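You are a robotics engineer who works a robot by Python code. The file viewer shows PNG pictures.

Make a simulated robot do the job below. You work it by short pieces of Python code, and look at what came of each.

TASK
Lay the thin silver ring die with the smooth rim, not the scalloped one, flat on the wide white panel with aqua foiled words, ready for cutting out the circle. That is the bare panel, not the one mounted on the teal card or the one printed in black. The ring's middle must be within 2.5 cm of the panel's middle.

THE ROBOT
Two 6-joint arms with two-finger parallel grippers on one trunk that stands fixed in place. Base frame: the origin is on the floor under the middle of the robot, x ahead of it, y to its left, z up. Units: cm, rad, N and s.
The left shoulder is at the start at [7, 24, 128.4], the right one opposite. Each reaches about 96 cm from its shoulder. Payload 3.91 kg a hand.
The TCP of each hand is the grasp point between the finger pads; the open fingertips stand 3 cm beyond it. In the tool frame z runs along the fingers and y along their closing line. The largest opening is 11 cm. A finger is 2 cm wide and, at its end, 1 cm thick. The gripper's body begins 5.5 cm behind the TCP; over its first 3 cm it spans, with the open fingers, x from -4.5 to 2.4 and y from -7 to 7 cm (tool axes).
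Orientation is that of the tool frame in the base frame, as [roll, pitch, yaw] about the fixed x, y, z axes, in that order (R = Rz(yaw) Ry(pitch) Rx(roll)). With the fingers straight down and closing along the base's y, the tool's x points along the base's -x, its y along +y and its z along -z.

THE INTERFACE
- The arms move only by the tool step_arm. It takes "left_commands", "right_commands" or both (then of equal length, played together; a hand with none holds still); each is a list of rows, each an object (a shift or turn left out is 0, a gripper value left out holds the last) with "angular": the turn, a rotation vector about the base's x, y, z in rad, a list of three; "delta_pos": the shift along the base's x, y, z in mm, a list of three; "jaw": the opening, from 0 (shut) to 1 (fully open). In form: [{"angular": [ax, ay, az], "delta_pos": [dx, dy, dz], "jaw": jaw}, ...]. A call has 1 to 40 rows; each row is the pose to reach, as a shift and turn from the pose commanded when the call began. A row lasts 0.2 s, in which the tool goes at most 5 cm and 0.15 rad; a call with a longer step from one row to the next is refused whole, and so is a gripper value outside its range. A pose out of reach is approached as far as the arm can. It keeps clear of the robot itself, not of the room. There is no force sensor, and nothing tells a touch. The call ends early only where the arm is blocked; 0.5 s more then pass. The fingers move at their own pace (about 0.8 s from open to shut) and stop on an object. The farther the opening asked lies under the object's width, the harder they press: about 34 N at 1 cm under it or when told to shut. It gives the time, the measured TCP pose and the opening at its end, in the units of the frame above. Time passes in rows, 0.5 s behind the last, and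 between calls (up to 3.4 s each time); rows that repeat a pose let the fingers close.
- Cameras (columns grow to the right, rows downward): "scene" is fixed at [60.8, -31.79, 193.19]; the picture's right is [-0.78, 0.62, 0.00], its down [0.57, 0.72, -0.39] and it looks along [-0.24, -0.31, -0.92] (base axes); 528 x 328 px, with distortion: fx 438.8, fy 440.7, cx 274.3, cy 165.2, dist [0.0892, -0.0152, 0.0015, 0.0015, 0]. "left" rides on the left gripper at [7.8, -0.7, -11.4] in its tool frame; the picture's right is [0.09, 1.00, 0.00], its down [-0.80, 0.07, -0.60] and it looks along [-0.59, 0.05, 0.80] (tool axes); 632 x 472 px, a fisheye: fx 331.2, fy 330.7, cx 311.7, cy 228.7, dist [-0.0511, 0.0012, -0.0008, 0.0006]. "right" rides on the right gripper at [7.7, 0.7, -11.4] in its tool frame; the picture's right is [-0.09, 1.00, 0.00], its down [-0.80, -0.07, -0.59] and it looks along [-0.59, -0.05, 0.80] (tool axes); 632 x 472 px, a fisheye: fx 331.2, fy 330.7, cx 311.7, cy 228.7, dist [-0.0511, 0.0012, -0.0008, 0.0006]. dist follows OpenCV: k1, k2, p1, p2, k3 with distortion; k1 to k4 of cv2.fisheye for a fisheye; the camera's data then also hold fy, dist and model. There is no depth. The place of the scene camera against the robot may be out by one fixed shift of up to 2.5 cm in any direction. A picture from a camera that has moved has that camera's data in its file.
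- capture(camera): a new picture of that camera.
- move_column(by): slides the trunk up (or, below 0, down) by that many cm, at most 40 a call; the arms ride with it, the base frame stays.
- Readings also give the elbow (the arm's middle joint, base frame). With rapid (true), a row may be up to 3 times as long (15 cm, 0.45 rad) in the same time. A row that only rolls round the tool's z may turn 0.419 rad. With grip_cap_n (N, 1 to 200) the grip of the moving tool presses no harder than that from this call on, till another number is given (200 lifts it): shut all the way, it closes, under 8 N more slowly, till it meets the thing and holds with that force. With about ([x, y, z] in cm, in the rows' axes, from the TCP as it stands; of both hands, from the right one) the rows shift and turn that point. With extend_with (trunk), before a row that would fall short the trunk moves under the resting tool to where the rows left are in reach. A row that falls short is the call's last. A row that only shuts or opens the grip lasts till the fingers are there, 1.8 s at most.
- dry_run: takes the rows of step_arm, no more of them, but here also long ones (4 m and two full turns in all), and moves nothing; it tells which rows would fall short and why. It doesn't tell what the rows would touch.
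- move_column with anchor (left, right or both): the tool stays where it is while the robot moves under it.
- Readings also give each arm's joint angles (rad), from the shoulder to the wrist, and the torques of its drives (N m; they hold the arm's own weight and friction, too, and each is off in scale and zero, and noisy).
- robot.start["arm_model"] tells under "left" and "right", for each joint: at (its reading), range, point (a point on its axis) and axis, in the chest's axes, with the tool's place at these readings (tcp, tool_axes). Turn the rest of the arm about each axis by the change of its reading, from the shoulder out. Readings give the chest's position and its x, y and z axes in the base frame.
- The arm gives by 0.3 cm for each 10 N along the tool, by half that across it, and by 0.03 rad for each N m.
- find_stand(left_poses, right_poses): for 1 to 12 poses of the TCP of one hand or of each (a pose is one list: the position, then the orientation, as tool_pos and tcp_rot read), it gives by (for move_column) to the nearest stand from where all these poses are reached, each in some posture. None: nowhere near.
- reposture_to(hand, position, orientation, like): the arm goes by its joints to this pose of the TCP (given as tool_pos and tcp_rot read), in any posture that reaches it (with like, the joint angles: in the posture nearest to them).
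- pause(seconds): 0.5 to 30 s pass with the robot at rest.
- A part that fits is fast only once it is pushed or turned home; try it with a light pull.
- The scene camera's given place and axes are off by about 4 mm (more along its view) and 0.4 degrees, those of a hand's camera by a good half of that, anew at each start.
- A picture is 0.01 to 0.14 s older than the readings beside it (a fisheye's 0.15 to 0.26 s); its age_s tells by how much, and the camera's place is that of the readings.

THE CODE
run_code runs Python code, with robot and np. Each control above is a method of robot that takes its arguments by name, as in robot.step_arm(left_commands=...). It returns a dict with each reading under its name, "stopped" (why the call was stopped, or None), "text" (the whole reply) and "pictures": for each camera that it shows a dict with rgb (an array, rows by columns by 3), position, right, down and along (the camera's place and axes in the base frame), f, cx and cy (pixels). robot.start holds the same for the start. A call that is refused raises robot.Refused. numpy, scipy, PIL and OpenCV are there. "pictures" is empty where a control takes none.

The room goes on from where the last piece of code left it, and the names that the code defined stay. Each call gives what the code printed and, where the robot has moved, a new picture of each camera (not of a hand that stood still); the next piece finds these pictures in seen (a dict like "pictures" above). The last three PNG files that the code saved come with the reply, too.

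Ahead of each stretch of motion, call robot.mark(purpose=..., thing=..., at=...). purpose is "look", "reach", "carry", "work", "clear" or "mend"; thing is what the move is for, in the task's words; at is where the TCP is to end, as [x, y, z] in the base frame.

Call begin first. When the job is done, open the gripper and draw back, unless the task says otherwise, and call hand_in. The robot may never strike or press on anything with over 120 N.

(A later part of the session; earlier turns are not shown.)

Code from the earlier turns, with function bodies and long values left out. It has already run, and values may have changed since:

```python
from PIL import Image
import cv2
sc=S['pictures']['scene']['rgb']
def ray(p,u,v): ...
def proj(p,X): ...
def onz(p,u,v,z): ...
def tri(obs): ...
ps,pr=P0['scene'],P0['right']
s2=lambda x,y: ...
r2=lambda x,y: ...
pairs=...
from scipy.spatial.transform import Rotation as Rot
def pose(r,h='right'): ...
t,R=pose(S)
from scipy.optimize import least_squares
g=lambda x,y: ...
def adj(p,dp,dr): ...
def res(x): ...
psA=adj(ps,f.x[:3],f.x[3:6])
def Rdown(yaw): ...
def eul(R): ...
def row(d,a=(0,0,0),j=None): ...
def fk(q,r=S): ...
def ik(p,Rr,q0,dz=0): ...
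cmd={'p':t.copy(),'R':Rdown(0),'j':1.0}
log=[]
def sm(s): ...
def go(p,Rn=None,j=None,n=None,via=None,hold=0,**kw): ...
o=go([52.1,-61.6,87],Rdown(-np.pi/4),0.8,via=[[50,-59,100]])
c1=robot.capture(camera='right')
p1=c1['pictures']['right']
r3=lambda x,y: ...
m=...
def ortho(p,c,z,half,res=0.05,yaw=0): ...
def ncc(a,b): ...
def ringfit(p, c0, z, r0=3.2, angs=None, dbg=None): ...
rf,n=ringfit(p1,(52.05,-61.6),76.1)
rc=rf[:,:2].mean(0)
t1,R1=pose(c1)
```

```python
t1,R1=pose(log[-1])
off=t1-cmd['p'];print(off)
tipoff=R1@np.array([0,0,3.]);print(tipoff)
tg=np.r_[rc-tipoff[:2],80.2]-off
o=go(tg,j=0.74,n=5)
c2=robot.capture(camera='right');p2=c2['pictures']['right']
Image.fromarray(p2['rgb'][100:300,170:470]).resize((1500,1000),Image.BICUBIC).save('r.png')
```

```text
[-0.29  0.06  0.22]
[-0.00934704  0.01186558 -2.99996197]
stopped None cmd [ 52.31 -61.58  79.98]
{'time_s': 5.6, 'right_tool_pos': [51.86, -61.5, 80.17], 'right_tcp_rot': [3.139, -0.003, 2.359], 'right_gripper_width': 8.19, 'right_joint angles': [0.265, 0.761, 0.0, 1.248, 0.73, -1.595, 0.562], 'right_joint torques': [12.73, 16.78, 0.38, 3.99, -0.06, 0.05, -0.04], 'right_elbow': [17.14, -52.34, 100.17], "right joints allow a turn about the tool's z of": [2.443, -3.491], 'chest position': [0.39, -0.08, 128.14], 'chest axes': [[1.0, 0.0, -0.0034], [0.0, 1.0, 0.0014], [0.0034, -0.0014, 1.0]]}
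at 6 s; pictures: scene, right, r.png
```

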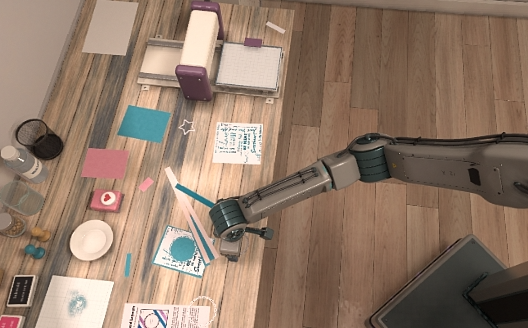

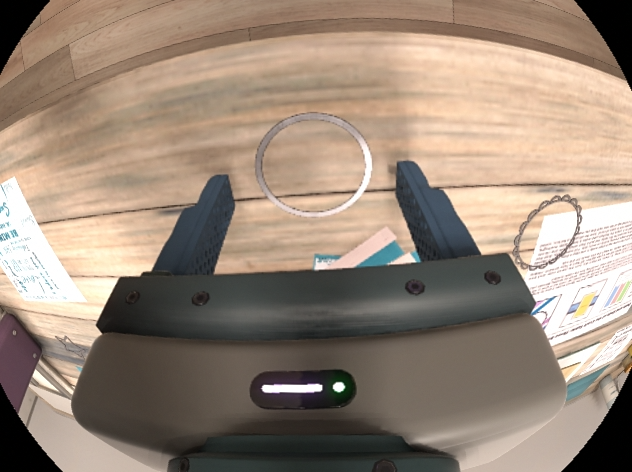

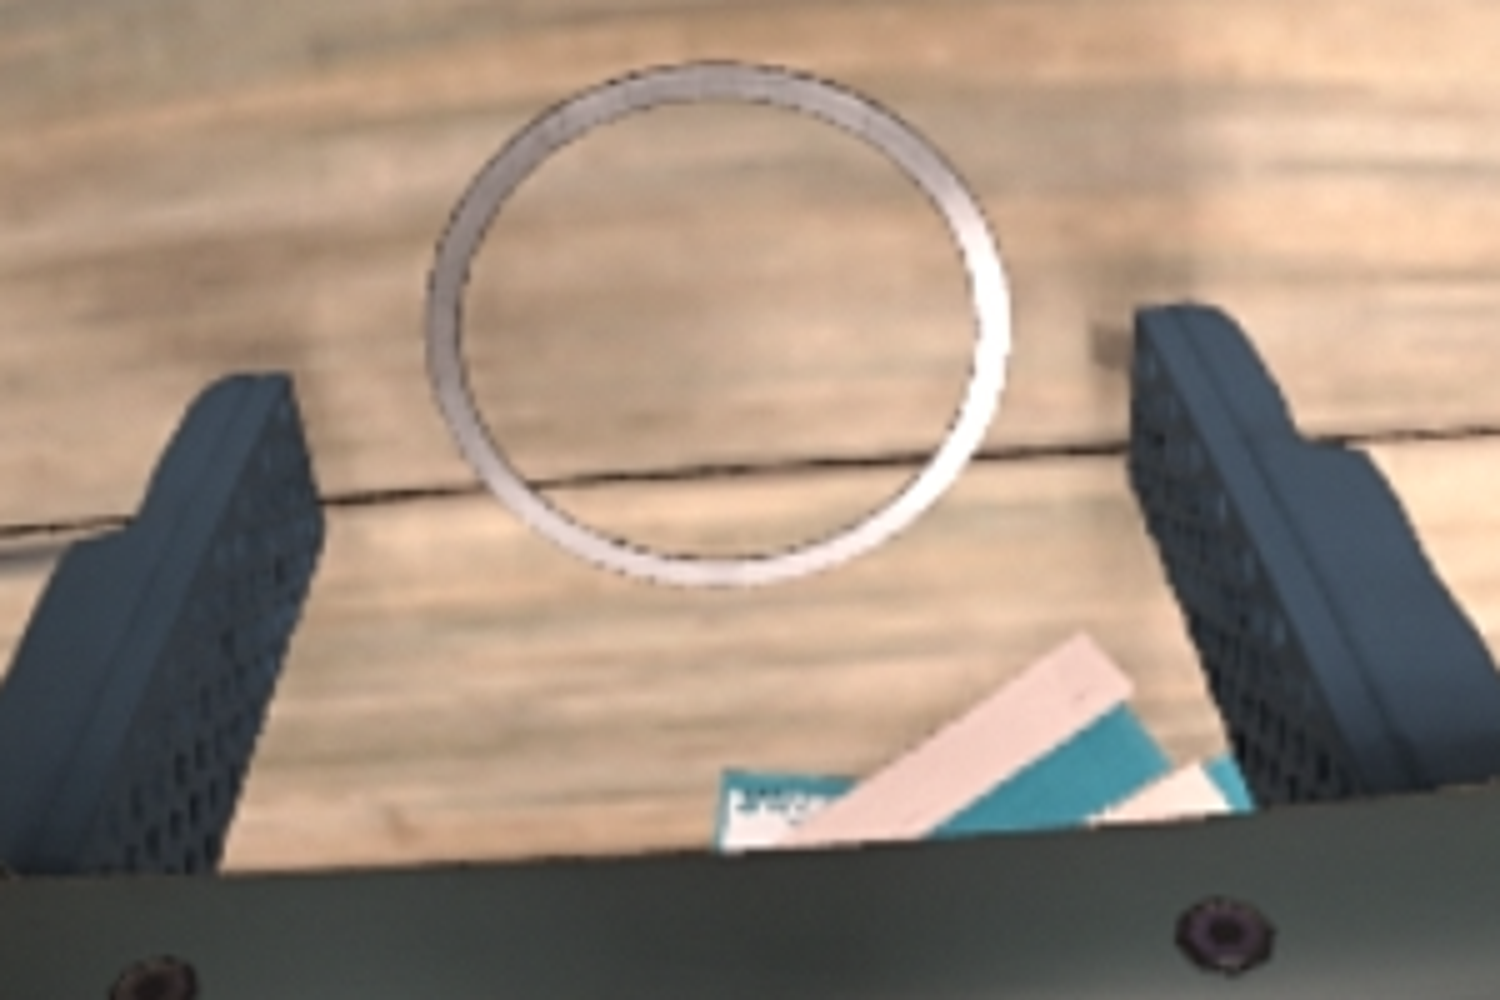

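```python
t2,R2=pose(log[-1])
rf2,n=ringfit(p2,rc,76.1);print(rf2.round(3),n)
for c,h in(((38,-81),2.5),((52,-61.5),3.6),((68,-53),3),((56.5,-63),1.5)):
    zs=np.arange(75,77,.05)
    for a,b,nm in((p1,p2,'12'),(pr,p2,'02')):
        v=[ncc(ortho(a,c,z,h,.06),ortho(b,c,z,h,.06)) for z in zs];print(c,nm,zs[np.argmax(v)].round(2),round(max(v),3))
r4=lambda x,y:(170+(x+.5)/5-.5,100+(y+.5)/5-.5)
# inner tip corners in the tool frame, on the planes y=+-w/2
def ony(p,tt,RR,uv,y):
    o,d=ray(p,*uv);o=RR.T@(o-tt);d=RR.T@d;return o+d*(y-o[1])/d[1]
w=log[-1]['right_gripper_width']
for uv,s in(((290,373),-1),((326,522),-1),((1134,308),1),((1128,462),1)):print(ony(p2,t2,R2,r4(*uv),s*w/2).round(2))
gg=lambda x,y:(90+(x+.5)/3-.5,130+(y+.5)/3-.5)
for uv,s in(((338,144),-1),((361,236),-1),((1001,92),1),((993,190),1)):print(ony(pr,t,R,gg(*uv),s*10.97/2).round(2))
print('ring in tool',R2.T@(np.r_[rf2[:,:2].mean(0),76.0]-t2))
print('tip z',[(t2+R2@np.array([0,y,3]))[2] for y in(-3.2,3.2)])
Image.fromarray(p2['rgb'][150:215,205:275]).resize((980,910),Image.BICUBIC).save('a.png')
Image.fromarray(p2['rgb'][140:205,355:425]).resize((980,910),Image.BICUBIC).save('b.png')
```

```text
[[ 51.872 -61.547   2.765]
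 [ 51.902 -61.547   3.063]] 72
(38, -81) 12 75.0 0.927
(38, -81) 02 75.35 0.849
(52, -61.5) 12 75.3 0.603
(52, -61.5) 02 75.0 -0.115
(68, -53) 12 75.0 0.831
(68, -53) 02 76.95 -0.027
(56.5, -63) 12 75.0 0.847
(56.5, -63) 02 76.95 0.364
[ 0.91 -4.1   2.37]
[-0.81 -4.1   2.36]
[0.69 4.1  2.74]
[-1.06  4.1   2.73]
[ 1.11 -5.48  2.55]
[-0.64 -5.48  2.42]
[1.03 5.48 2.68]
[-0.84  5.48  2.67]
ring in tool [-0.06469387 -0.02491395  4.1697741 ]
tip z [np.float64(77.16172713785924), np.float64(77.17832002757638)]
at 6 s; pictures: a.png, b.png
```

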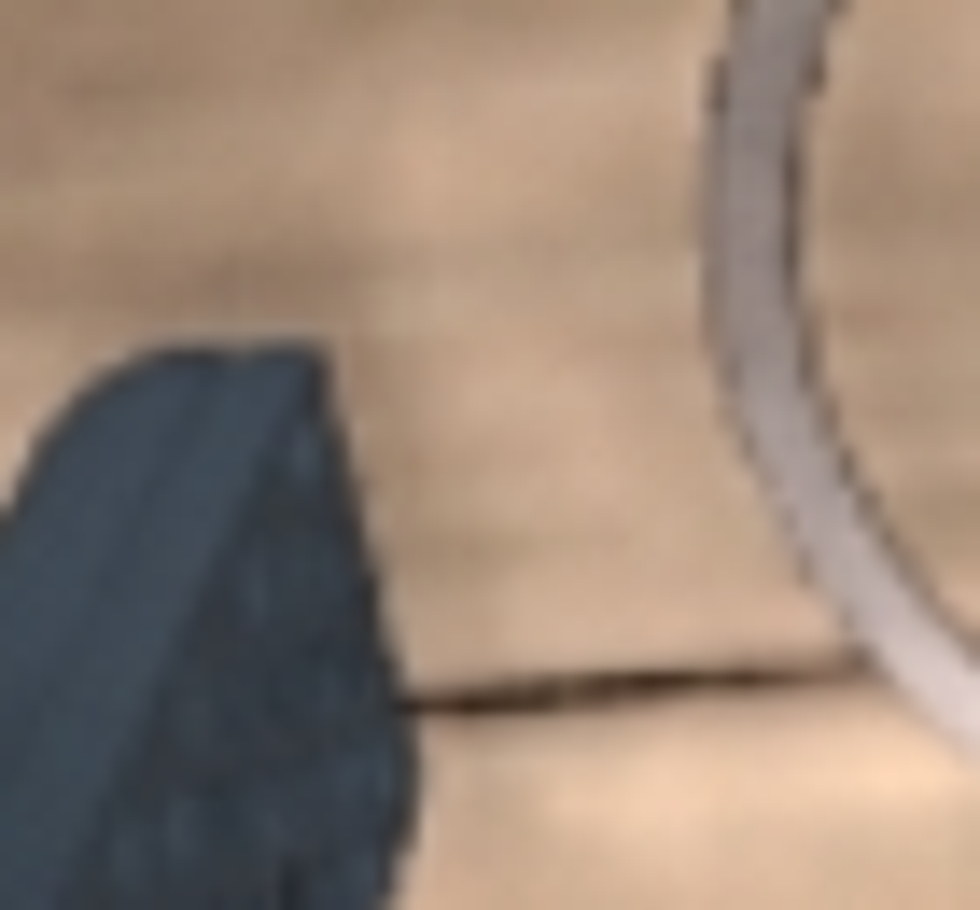

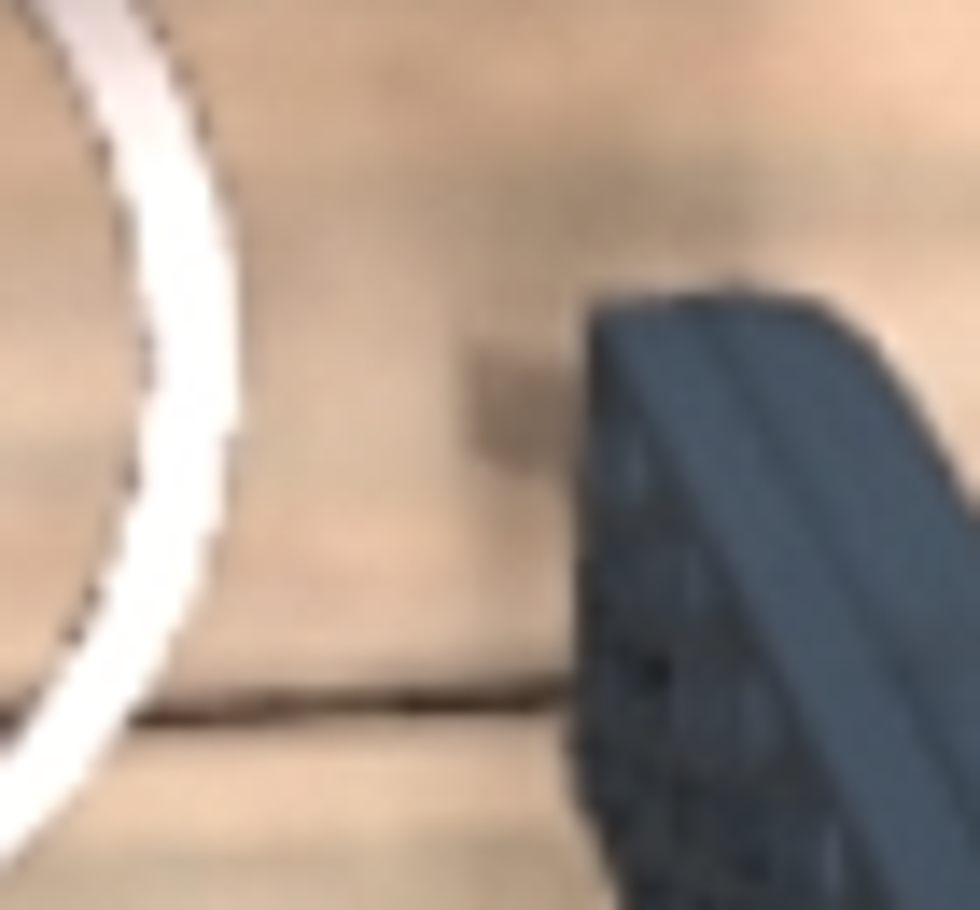

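```python
c3=robot.capture(camera='right');p3=c3['pictures']['right']
for nm,p in(('p1',p1),('p2',p2),('seen',seen['right']),('p3',p3)):
    print(nm,p['position'],p['along'],p['age_s'],ringfit(p,rc,76.1)[0].round(3).tolist())
print(c3.keys())
```

```text
p1 [ 46.88 -55.66  98.64] [ 0.3784 -0.4535 -0.8069] 0.243 [[52.008, -61.52, 2.84], [52.023, -61.507, 3.16]]
p2 [ 46.89 -55.79  91.79] [ 0.3831 -0.4528 -0.8051] 0.229 [[51.872, -61.547, 2.765], [51.902, -61.547, 3.063]]
seen [ 46.89 -55.79  91.79] [ 0.3831 -0.4528 -0.8051] 0.229 [[51.872, -61.549, 2.766], [51.9, -61.547, 3.063]]
p3 [ 46.89 -55.79  91.79] [ 0.3831 -0.4528 -0.8051] 0.229 [[51.871, -61.549, 2.765], [51.901, -61.548, 3.064]]
dict_keys(['stopped', 'text', 'taken', 'pictures'])
at 6 s; pictures: none, as the robot has not moved
```

```python
o=robot.pause(seconds=0.6);log.append(o);print(o['text'])
p3=robot.capture(camera='right')['pictures']['right']
print(p3['position'],p3['along'],p3['age_s'],ringfit(p3,rc,76.1)[0].round(3).tolist())
for c,h in(((38,-81),2.5),((52,-61.5),3.6),((68,-53),3),((56.5,-63),1.5)):
    zs=np.arange(74,77,.05)
    for a,b,nm in((p1,p3,'13'),(pr,p3,'03')):
        v=[ncc(ortho(a,c,z,h,.06),ortho(b,c,z,h,.06)) for z in zs];print(c,nm,zs[np.argmax(v)].round(2),round(max(v),3))
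t3,R3=pose(o);w=o['right_gripper_width']
Image.fromarray(p3['rgb'][100:300,170:470]).resize((1500,1000),Image.BICUBIC).save('r.png')
```

```text
time_s: 6.2
left_tool_pos: [72.56, 23.82, 95.72]
left_tcp_rot: [3.139, -0.002, -3.14]
left_gripper_width: 11.0
left_joint angles: [0.826, 0.0, 0.0, 1.169, -0.002, -1.995, 0.0]
left_joint torques: [23.78, -0.45, -0.28, 10.59, 0.04, -0.05, 0.17]
left_elbow: [38.28, 24.03, 101.88]
right_tool_pos: [51.83, -61.49, 80.15]
right_tcp_rot: [3.139, -0.003, 2.359]
right_gripper_width: 8.19
right_joint angles: [0.265, 0.761, 0.0, 1.248, 0.73, -1.595, 0.564]
right_joint torques: [13.02, 17.77, 0.5, 4.63, 0.09, -0.15, -0.01]
right_elbow: [17.14, -52.34, 100.17]
trunk travel left (down, up): [-77.9, 16.1]
chest position: [0.38, -0.08, 128.14]
chest axes: [[1.0, 0.0, -0.0033], [0.0, 1.0, 0.0014], [0.0033, -0.0014, 1.0]]
[ 46.87 -55.77  91.77] [ 0.3828 -0.4532 -0.805 ] 0.232 [[52.012, -61.714, 2.839], [52.039, -61.709, 3.15]]
(38, -81) 13 76.05 0.974
(38, -81) 03 76.0 0.947
(52, -61.5) 13 76.75 0.487
(52, -61.5) 03 74.55 -0.068
(68, -53) 13 76.25 0.742
(68, -53) 03 74.0 -0.094
(56.5, -63) 13 76.6 0.822
(56.5, -63) 03 76.95 0.311
at 6 s; pictures: scene, r.png
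```

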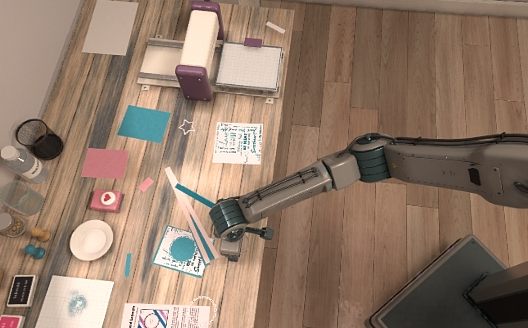

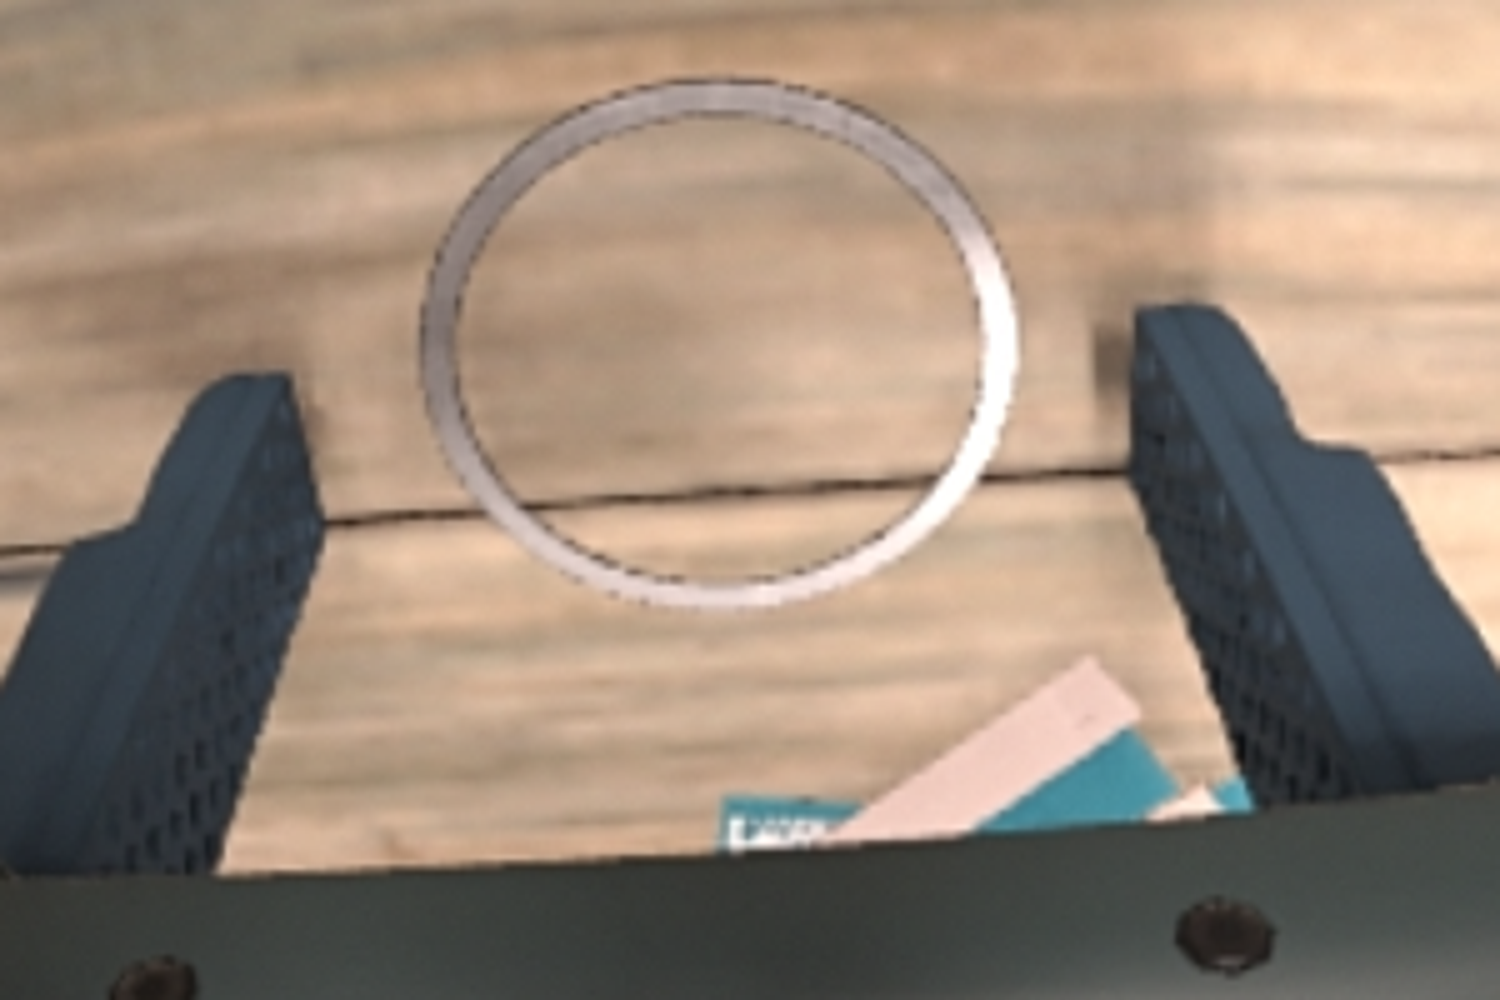

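```python
robot.mark(purpose='reach',thing='thin silver ring die with the smooth rim',at=[51.95,-61.6,78.7])
o=go(cmd['p']+[0.1,-0.1,-1.5],j=0.68,n=4,hold=2)
p4=robot.capture(camera='right')['pictures']['right']
rf4=ringfit(p4,rc,76.1)[0];print(p4['position'],rf4.round(3).tolist())
# true height change from the ring's apparent size, with the earlier camera pose
q=dict(p4);q['position']=p3['position']+[0.1,-0.1,-1.5]
rq=ringfit(q,rc,76.1)[0];r3_=ringfit(p3,rc,76.1)[0]
h3=p3['position'][2]-76.1;h4=(h3-1.5)*r3_[:,2].mean()/rq[:,2].mean();print('descent',h3-h4,rq.round(3))
Image.fromarray(p4['rgb'][100:300,170:470]).resize((1500,1000),Image.BICUBIC).save('r.png')
```

```text
stopped None cmd [ 52.41 -61.68  78.48]
{'time_s': 8.1, 'right_tool_pos': [52.18, -61.56, 78.92], 'right_tcp_rot': [3.141, -0.001, 2.359], 'right_gripper_width': 7.5, 'right_joint angles': [0.278, 0.738, 0.0, 1.208, 0.705, -1.571, 0.541], 'right_joint torques': [9.75, 14.82, 0.18, 2.65, 0.18, -0.01, -0.07], 'right_elbow': [17.19, -51.62, 99.41], "right joints allow a turn about the tool's z of": [2.443, -3.491], 'chest position': [0.29, 0.04, 128.2], 'chest axes': [[1.0, 0.0001, -0.0023], [-0.0001, 1.0, 0.0001], [0.0023, -0.0001, 1.0]]}
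[ 47.02 -55.66  90.47] [[51.923, -61.66, 2.828], [51.951, -61.654, 3.137]]
descent 1.2591032495216652 [[ 51.814 -61.784   2.79 ]
 [ 51.834 -61.775   3.098]]
at 8 s; pictures: scene, right, r.png
```

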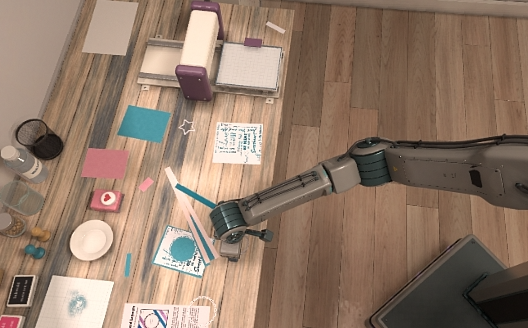

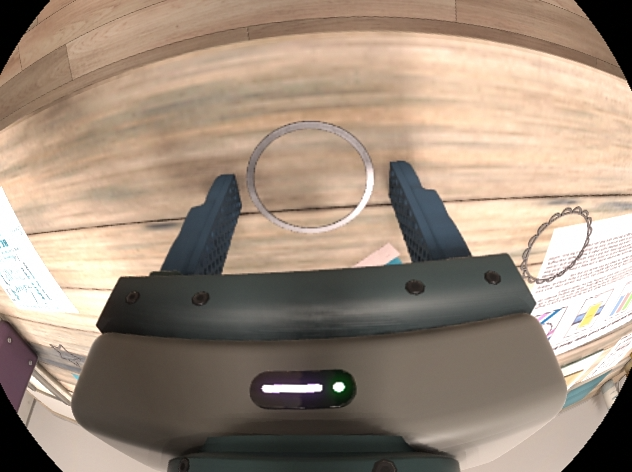

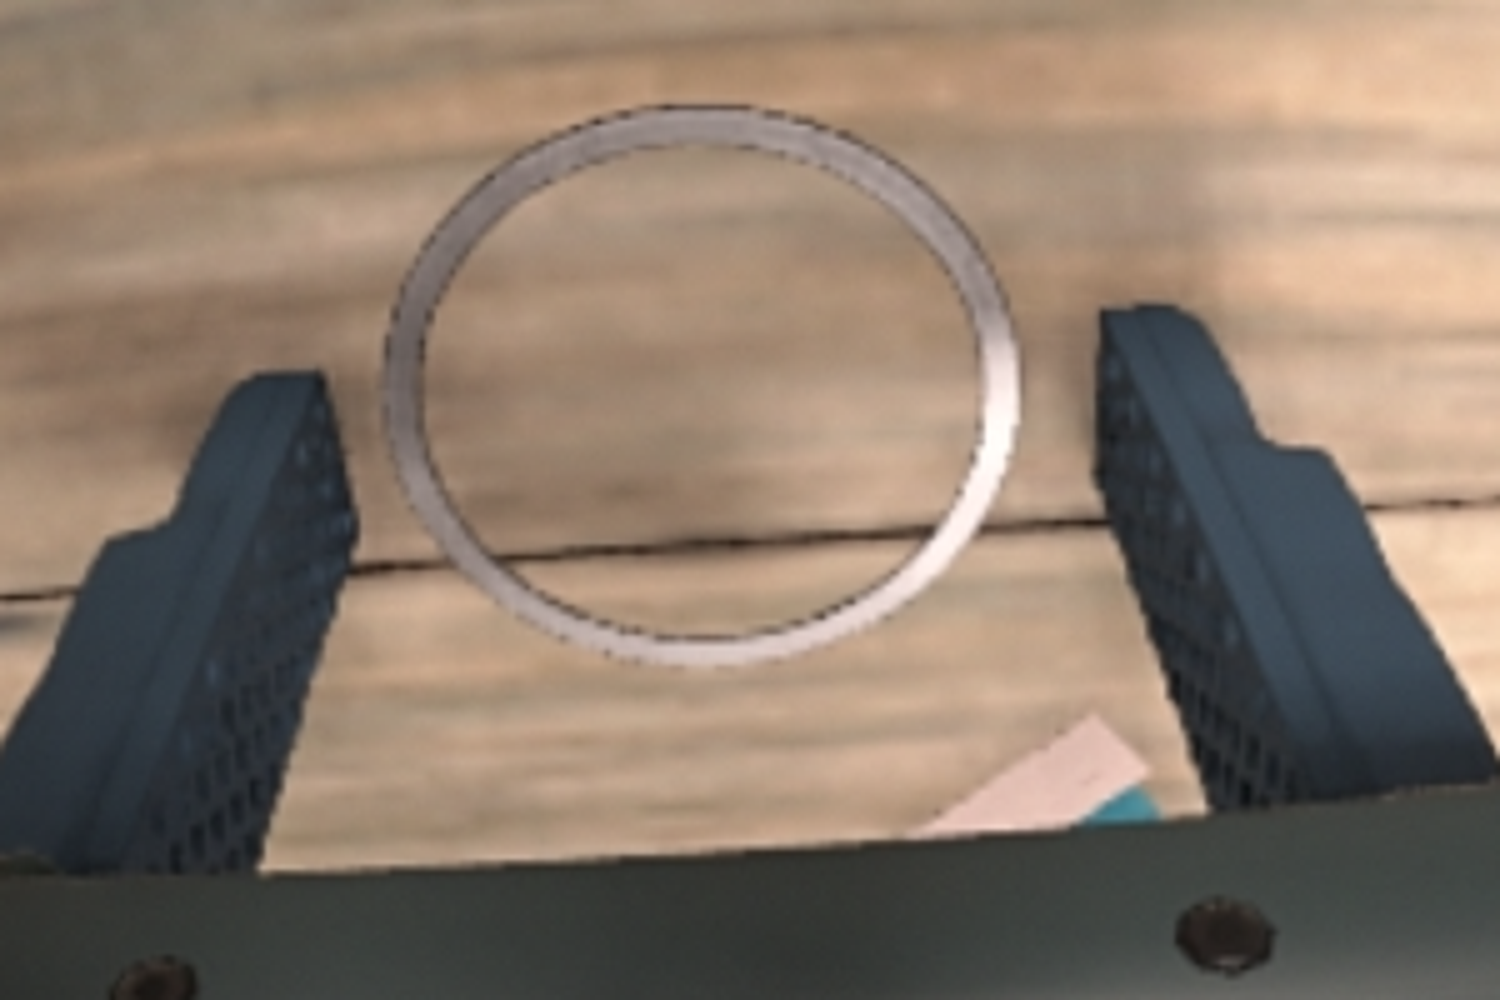

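```python
robot.mark(purpose='reach',thing='thin silver ring die with the smooth rim',at=[52.1,-61.55,78.9])
d=np.array([-0.05,0.05,0.08])
o=robot.step_arm(right_commands=[row(d,j=0.6),row(d,j=0.48),row(d,j=0.48),row(d,j=0.48)],grip_cap_n=12)
cmd['p']=cmd['p']+d;cmd['j']=0.48;log.append(o)
print({k:v for k,v in o.items() if k.startswith('right') or k in('stopped','time_s')})
p5=robot.capture(camera='right')['pictures']['right']
Image.fromarray(p5['rgb'][100:300,170:470]).resize((1500,1000),Image.BICUBIC).save('r.png')
```

```text
{'stopped': None, 'time_s': 9.9, 'right_tool_pos': [51.97, -61.5, 79.01], 'right_tcp_rot': [-3.14, 0.001, 2.36], 'right_gripper_width': 6.25, 'right_joint angles': [0.272, 0.74, 0.0, 1.213, 0.707, -1.573, 0.545], 'right_joint torques': [10.56, 14.98, 0.52, 3.15, -0.04, -0.18, -0.04], 'right_elbow': [16.97, -51.65, 99.56], "right joints allow a turn about the tool's z of": [2.443, -3.491]}
at 10 s; pictures: scene, right, r.png
```

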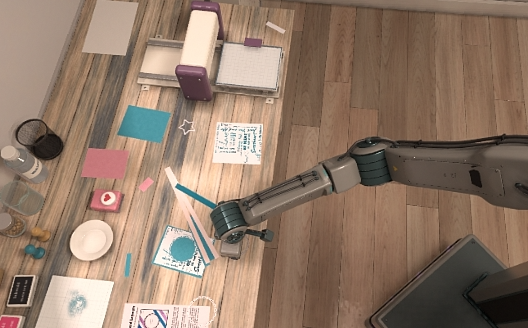

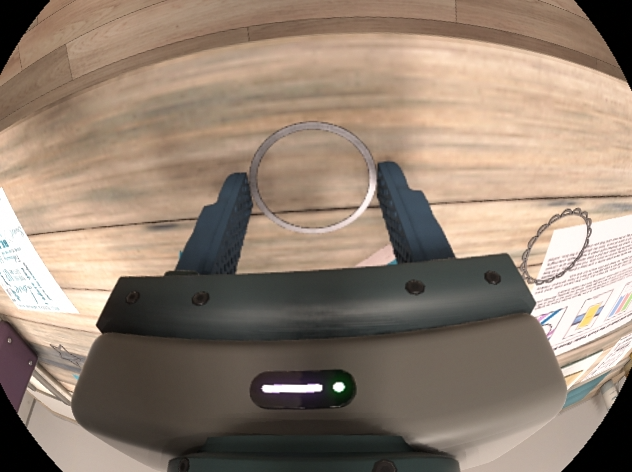

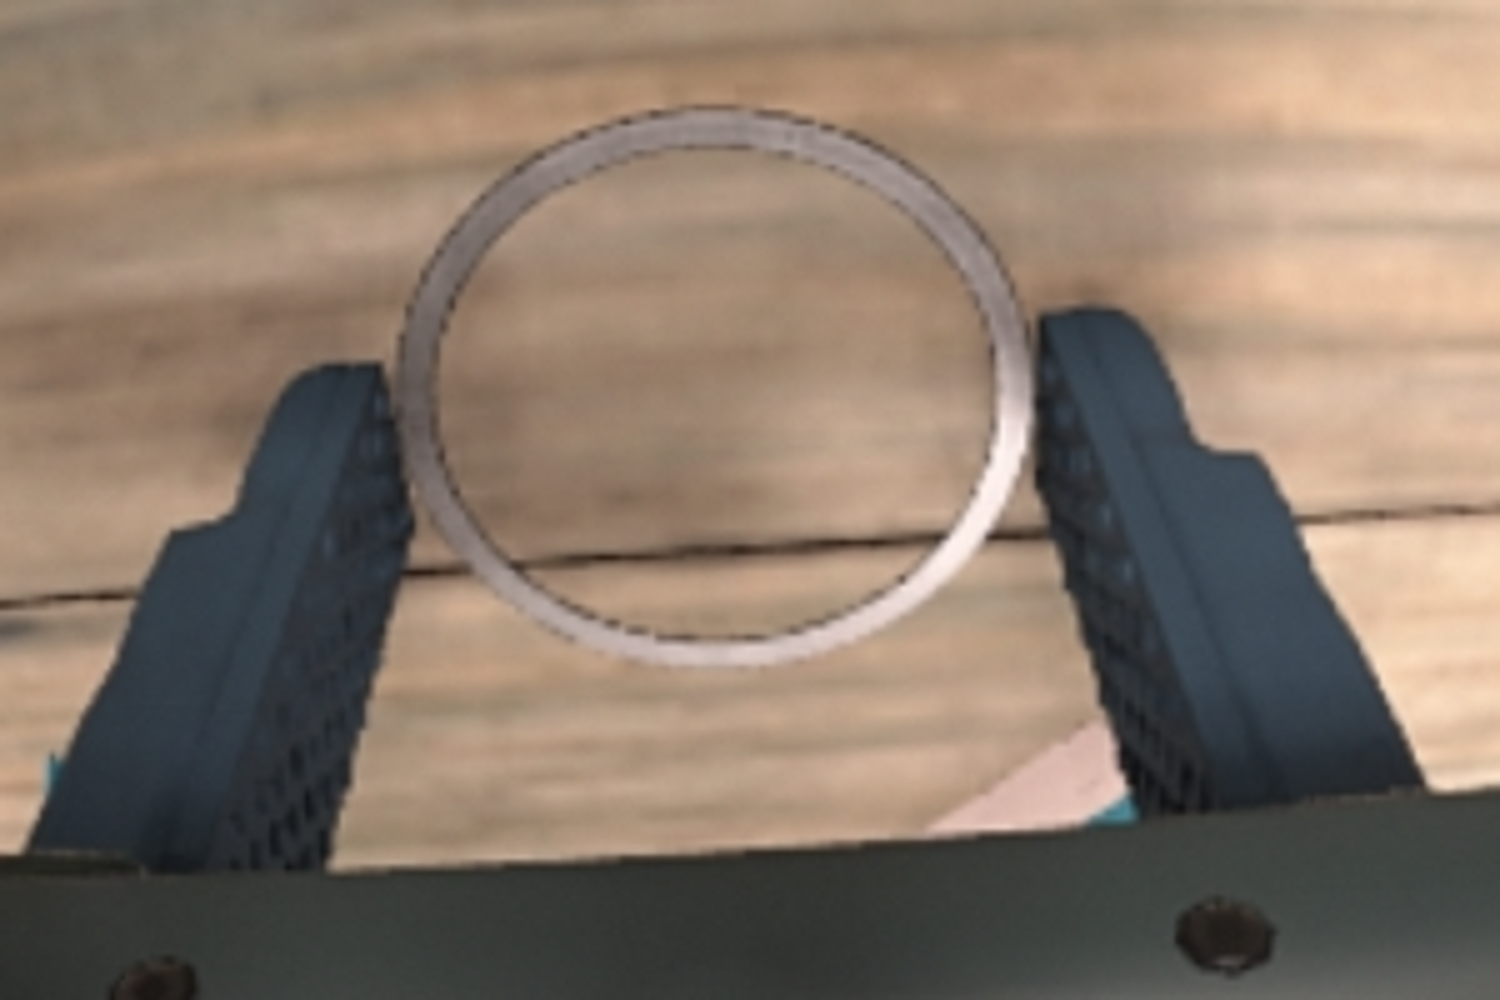

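```python
pcs=np.array([onz(pr,*r2(*pairs['pan_'+k][1]),76.03) for k in 'abcd']);pan=pcs.mean(0);print(pcs.round(2),pan)
robot.mark(purpose='carry',thing='thin silver ring die with the smooth rim',at=[float(pan[0]),float(pan[1]),79.1])
o=go(cmd['p']+[-0.3,-0.4,4.0],n=5,via=[cmd['p']+[0,0,2.5]])
p6=robot.capture(camera='right')['pictures']['right']
Image.fromarray(p6['rgb'][100:300,170:470]).resize((1500,1000),Image.BICUBIC).save('r.png')
```

```text
[[ 24.39 -86.    76.03]
 [ 32.97 -75.97  76.03]
 [ 43.59 -85.2   76.03]
 [ 34.91 -95.14  76.03]] [ 33.96299738 -85.57701063  76.03      ]
stopped None cmd [ 52.06 -62.03  82.56]
{'time_s': 11.3, 'right_tool_pos': [51.65, -61.98, 82.63], 'right_tcp_rot': [-3.14, -0.001, 2.36], 'right_gripper_width': 6.23, 'right_joint angles': [0.262, 0.799, 0.0, 1.293, 0.768, -1.632, 0.585], 'right_joint torques': [12.86, 18.67, 0.55, 4.21, 0.14, -0.14, -0.09], 'right_elbow': [16.38, -53.43, 100.87], "right joints allow a turn about the tool's z of": [2.443, -3.491], 'chest position': [0.48, -0.25, 128.14], 'chest axes': [[1.0, 0.0, -0.0031], [0.0, 1.0, 0.0014], [0.0031, -0.0014, 1.0]]}
at 11 s; pictures: scene, right, r.png
```

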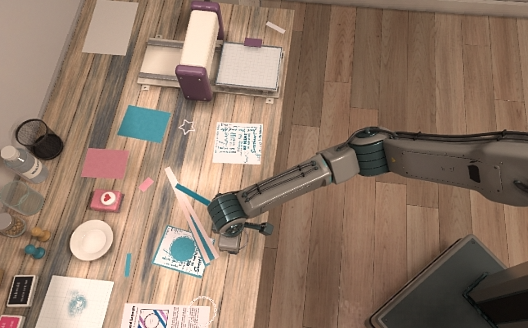

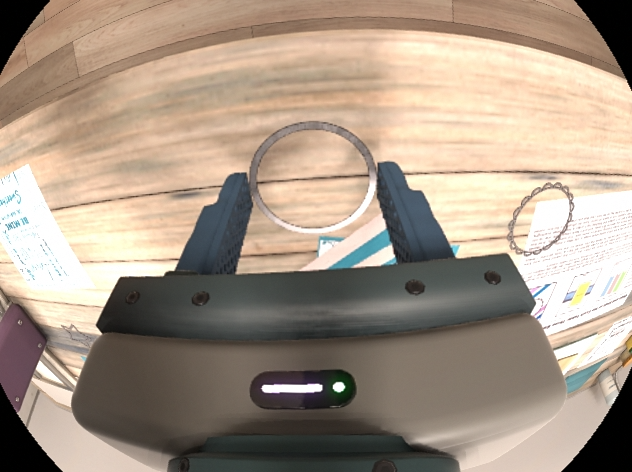

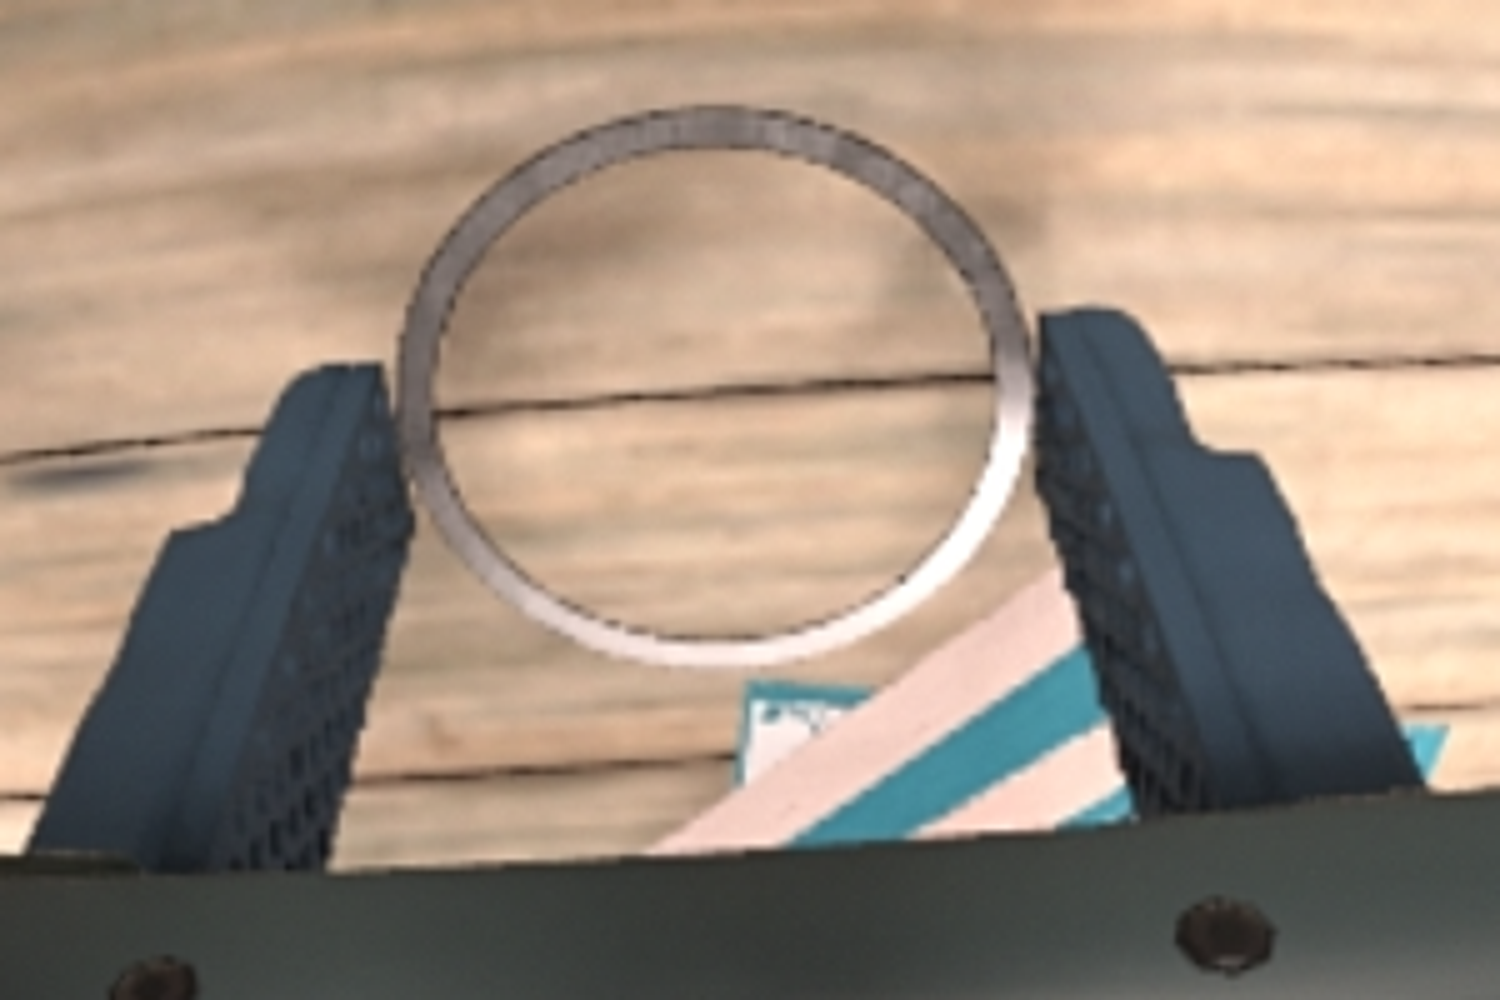

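```python
print('machine near points',onz(psA,212,98,77),onz(psA,208,68,90),onz(psA,270,100,76))
tg=np.array([pan[0]+0.35,pan[1]-0.05,80.5])
o=go(tg,n=13,via=[cmd['p']+[-3,-4,3],tg+[1,1.3,5]],hold=1)
p7=robot.capture(camera='right')['pictures']['right']
Image.fromarray(p7['rgb'][40:300,130:500]).resize((1480,1040),Image.BICUBIC).save('r.png')
```

```text
machine near points [  31.592611   -102.26455541   77.        ] [  30.13037301 -103.2396871    90.        ] [ 17.6522473  -91.15287452  76.        ]
stopped None cmd [ 34.31 -85.63  80.5 ]
{'time_s': 14.4, 'right_tool_pos': [33.9, -85.71, 80.69], 'right_tcp_rot': [-3.14, -0.001, 2.36], 'right_gripper_width': 6.23, 'right_joint angles': [0.016, 1.136, 0.0, 0.789, 1.243, -1.279, 0.052], 'right_joint torques': [6.15, 26.52, 0.27, 1.47, 0.05, -0.01, -0.05], 'right_elbow': [9.34, -61.02, 111.03], "right joints allow a turn about the tool's z of": [2.967, -2.967], 'chest position': [0.47, -0.17, 128.12], 'chest axes': [[1.0, -0.0001, -0.0029], [0.0001, 1.0, 0.002], [0.0029, -0.002, 1.0]]}
at 14 s; pictures: scene, right, r.png
```

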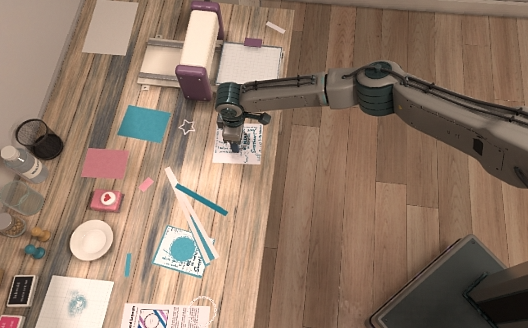

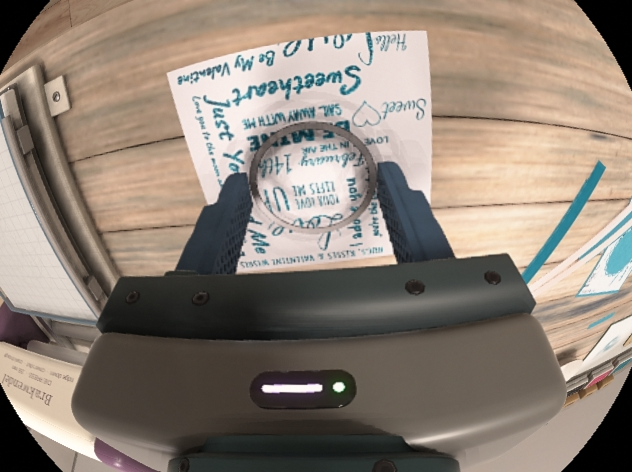

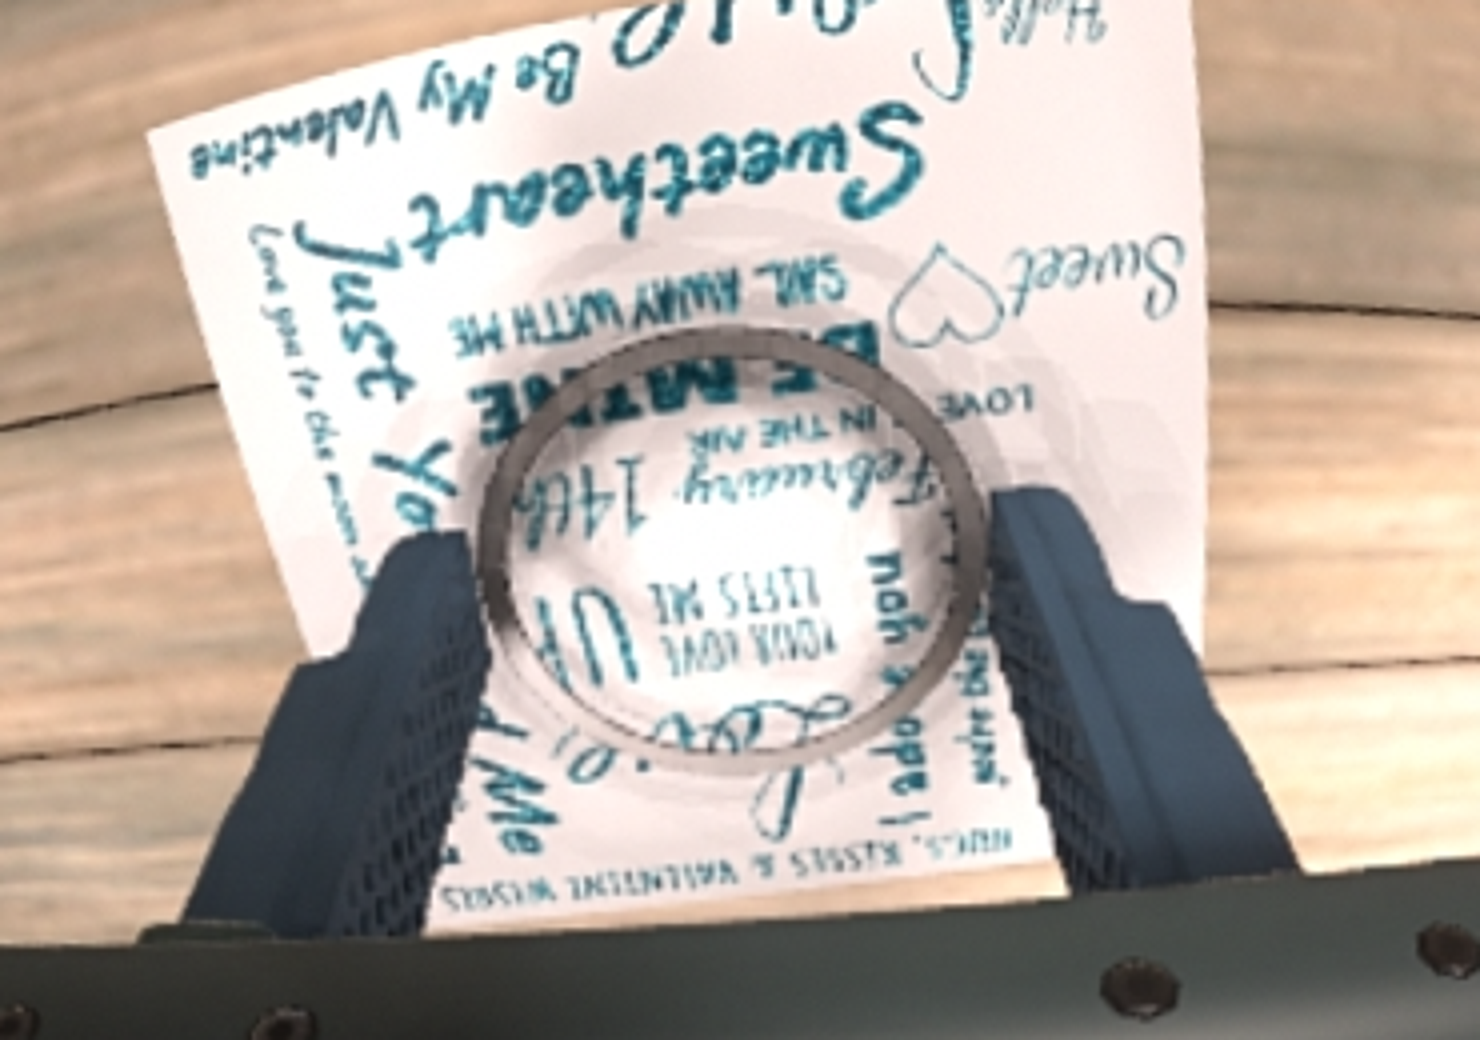

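```python
r5=lambda x,y:(130+(x+.5)/4-.5,40+(y+.5)/4-.5)
A=onz(p7,*r5(147,133),76.03);B=onz(p7,426.5,30.5,76.03);print(A,B,np.linalg.norm(A-B),np.linalg.norm(pcs[0]-pcs[1]),p7['position'])
E1=onz(p7,*r5(450,920),76.03);E2=onz(p7,*r5(1040,865),76.03)
u=(B-A)/np.linalg.norm(B-A);v=np.array([u[1],-u[0],0]);dep=((E1+E2)/2-A)@v;mid=(A+B)/2+v*dep/2;print('depth',dep,'mid',mid)
t7,R7=pose(log[-1]);print('tcp',t7)
dxy=np.clip(mid[:2]-t7[:2],-.5,.5)
o=go(cmd['p']+[dxy[0],dxy[1],-1.62],n=4,hold=1)
p8=robot.capture(camera='right')['pictures']['right'];print(p8['position'])
Image.fromarray(p8['rgb'][40:300,130:500]).resize((1480,1040),Image.BICUBIC).save('r.png')
```

```text
[ 24.29908242 -86.03363064  76.03      ] [ 33.03924136 -76.00299617  76.03      ] 13.304285253910768 13.194454207403775 [ 28.81 -79.69  92.31]
depth 13.935743230811036 mid [ 33.92251988 -85.59580887  76.03      ]
tcp [ 33.9  -85.71  80.69]
stopped None cmd [ 34.34 -85.51  78.88]
{'time_s': 15.6, 'right_tool_pos': [34.02, -85.32, 79.04], 'right_tcp_rot': [-3.14, 0.001, 2.36], 'right_gripper_width': 6.23, 'right_joint angles': [0.061, 1.098, 0.0, 0.744, 1.194, -1.271, 0.026], 'right_joint torques': [7.38, 24.97, 0.76, 1.31, 0.0, 0.0, -0.01], 'right_elbow': [10.19, -60.58, 109.61], "right joints allow a turn about the tool's z of": [2.967, -2.967], 'chest position': [0.44, -0.12, 128.12], 'chest axes': [[1.0, 0.0, -0.0027], [0.0, 1.0, 0.0016], [0.0027, -0.0016, 1.0]]}
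[ 28.98 -79.63  90.7 ]
at 16 s; pictures: scene, right, r.png
```

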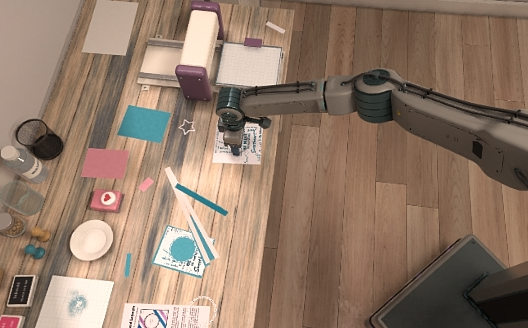

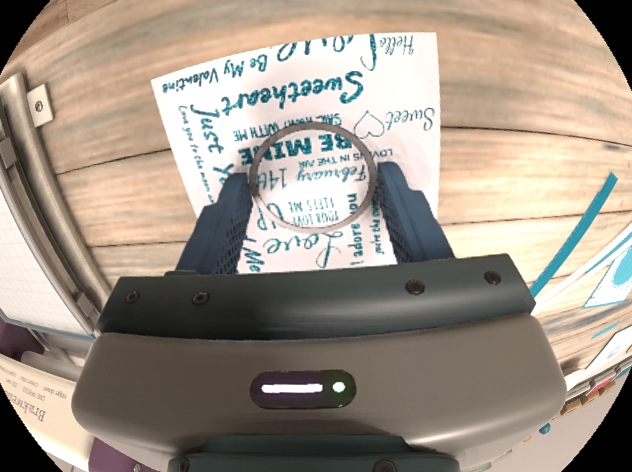

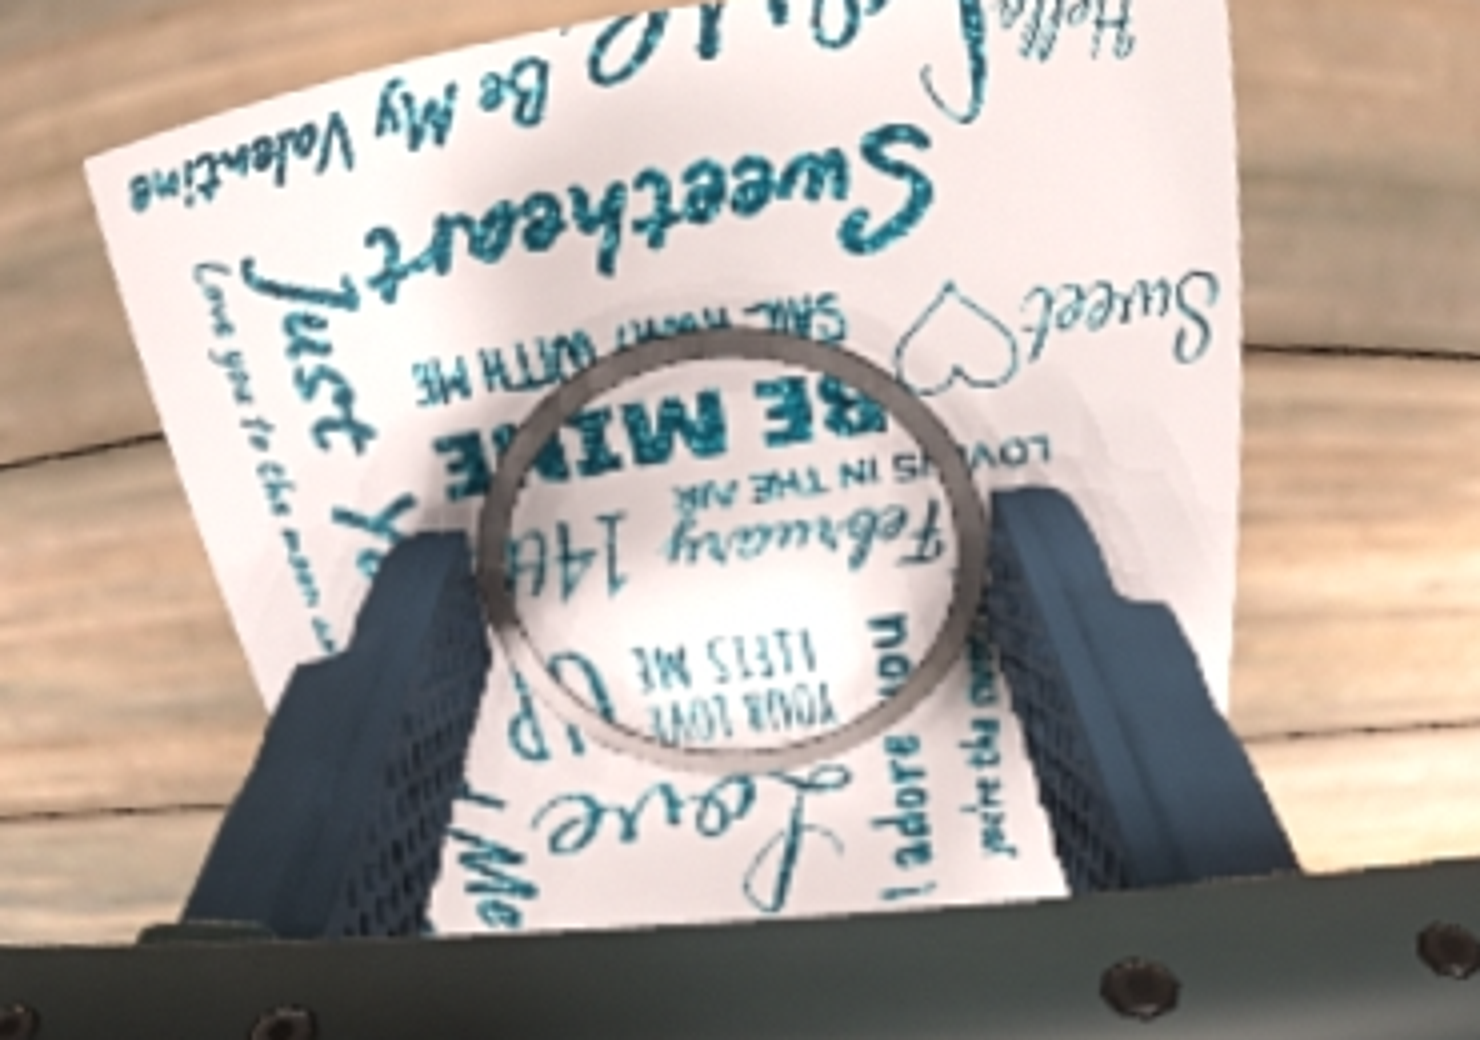

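```python
end=np.array([31,-77,95.])
robot.mark(purpose='clear',thing='thin silver ring die with the smooth rim',at=list(map(float,end)))
o=robot.step_arm(right_commands=[row([0,0,0],j=0.7)]);cmd['j']=0.7;print(o['right_gripper_width'],o['stopped'])
if o['right_gripper_width']>6.9:
    o=go(end,j=1.0,n=10,via=[cmd['p']+[0,0,5],cmd['p']+[0,0,12]],hold=1)
p9=robot.capture(camera='right')['pictures']['right'];s9=robot.capture(camera='scene')['pictures']['scene']
Image.fromarray(np.hstack([ortho(p,pan,76.05,12,.03,yaw=np.arctan2(u[1],u[0])) for p in(p9,psA|{'rgb':s9['rgb']})])).save('o.png')
```

```text
7.64 None
stopped None cmd [ 31. -77.  95.]
{'time_s': 18.4, 'right_tool_pos': [33.49, -83.62, 88.98], 'right_tcp_rot': [-3.14, -0.004, 2.358], 'right_gripper_width': 9.89, 'right_joint angles': [-0.672, 1.583, 0.0, 1.091, 1.93, -0.991, 0.199], 'right_joint torques': [6.0, 22.51, 0.36, -2.34, 0.08, -0.16, 0.03], 'right_elbow': [8.75, -64.9, 127.33], 'right hand out of reach, approached as far as the arm can': "row 6 (row 6: the arm can't take that pose from this posture; short by 0.8 cm and 0.0 rad)", "right joints allow a turn about the tool's z of": [2.793, -3.142], 'chest position': [0.35, -0.32, 128.4], 'chest axes': [[1.0, 0.0002, -0.0025], [-0.0002, 1.0, 0.0023], [0.0025, -0.0023, 1.0]]}
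at 18 s; pictures: scene, right, o.png
```

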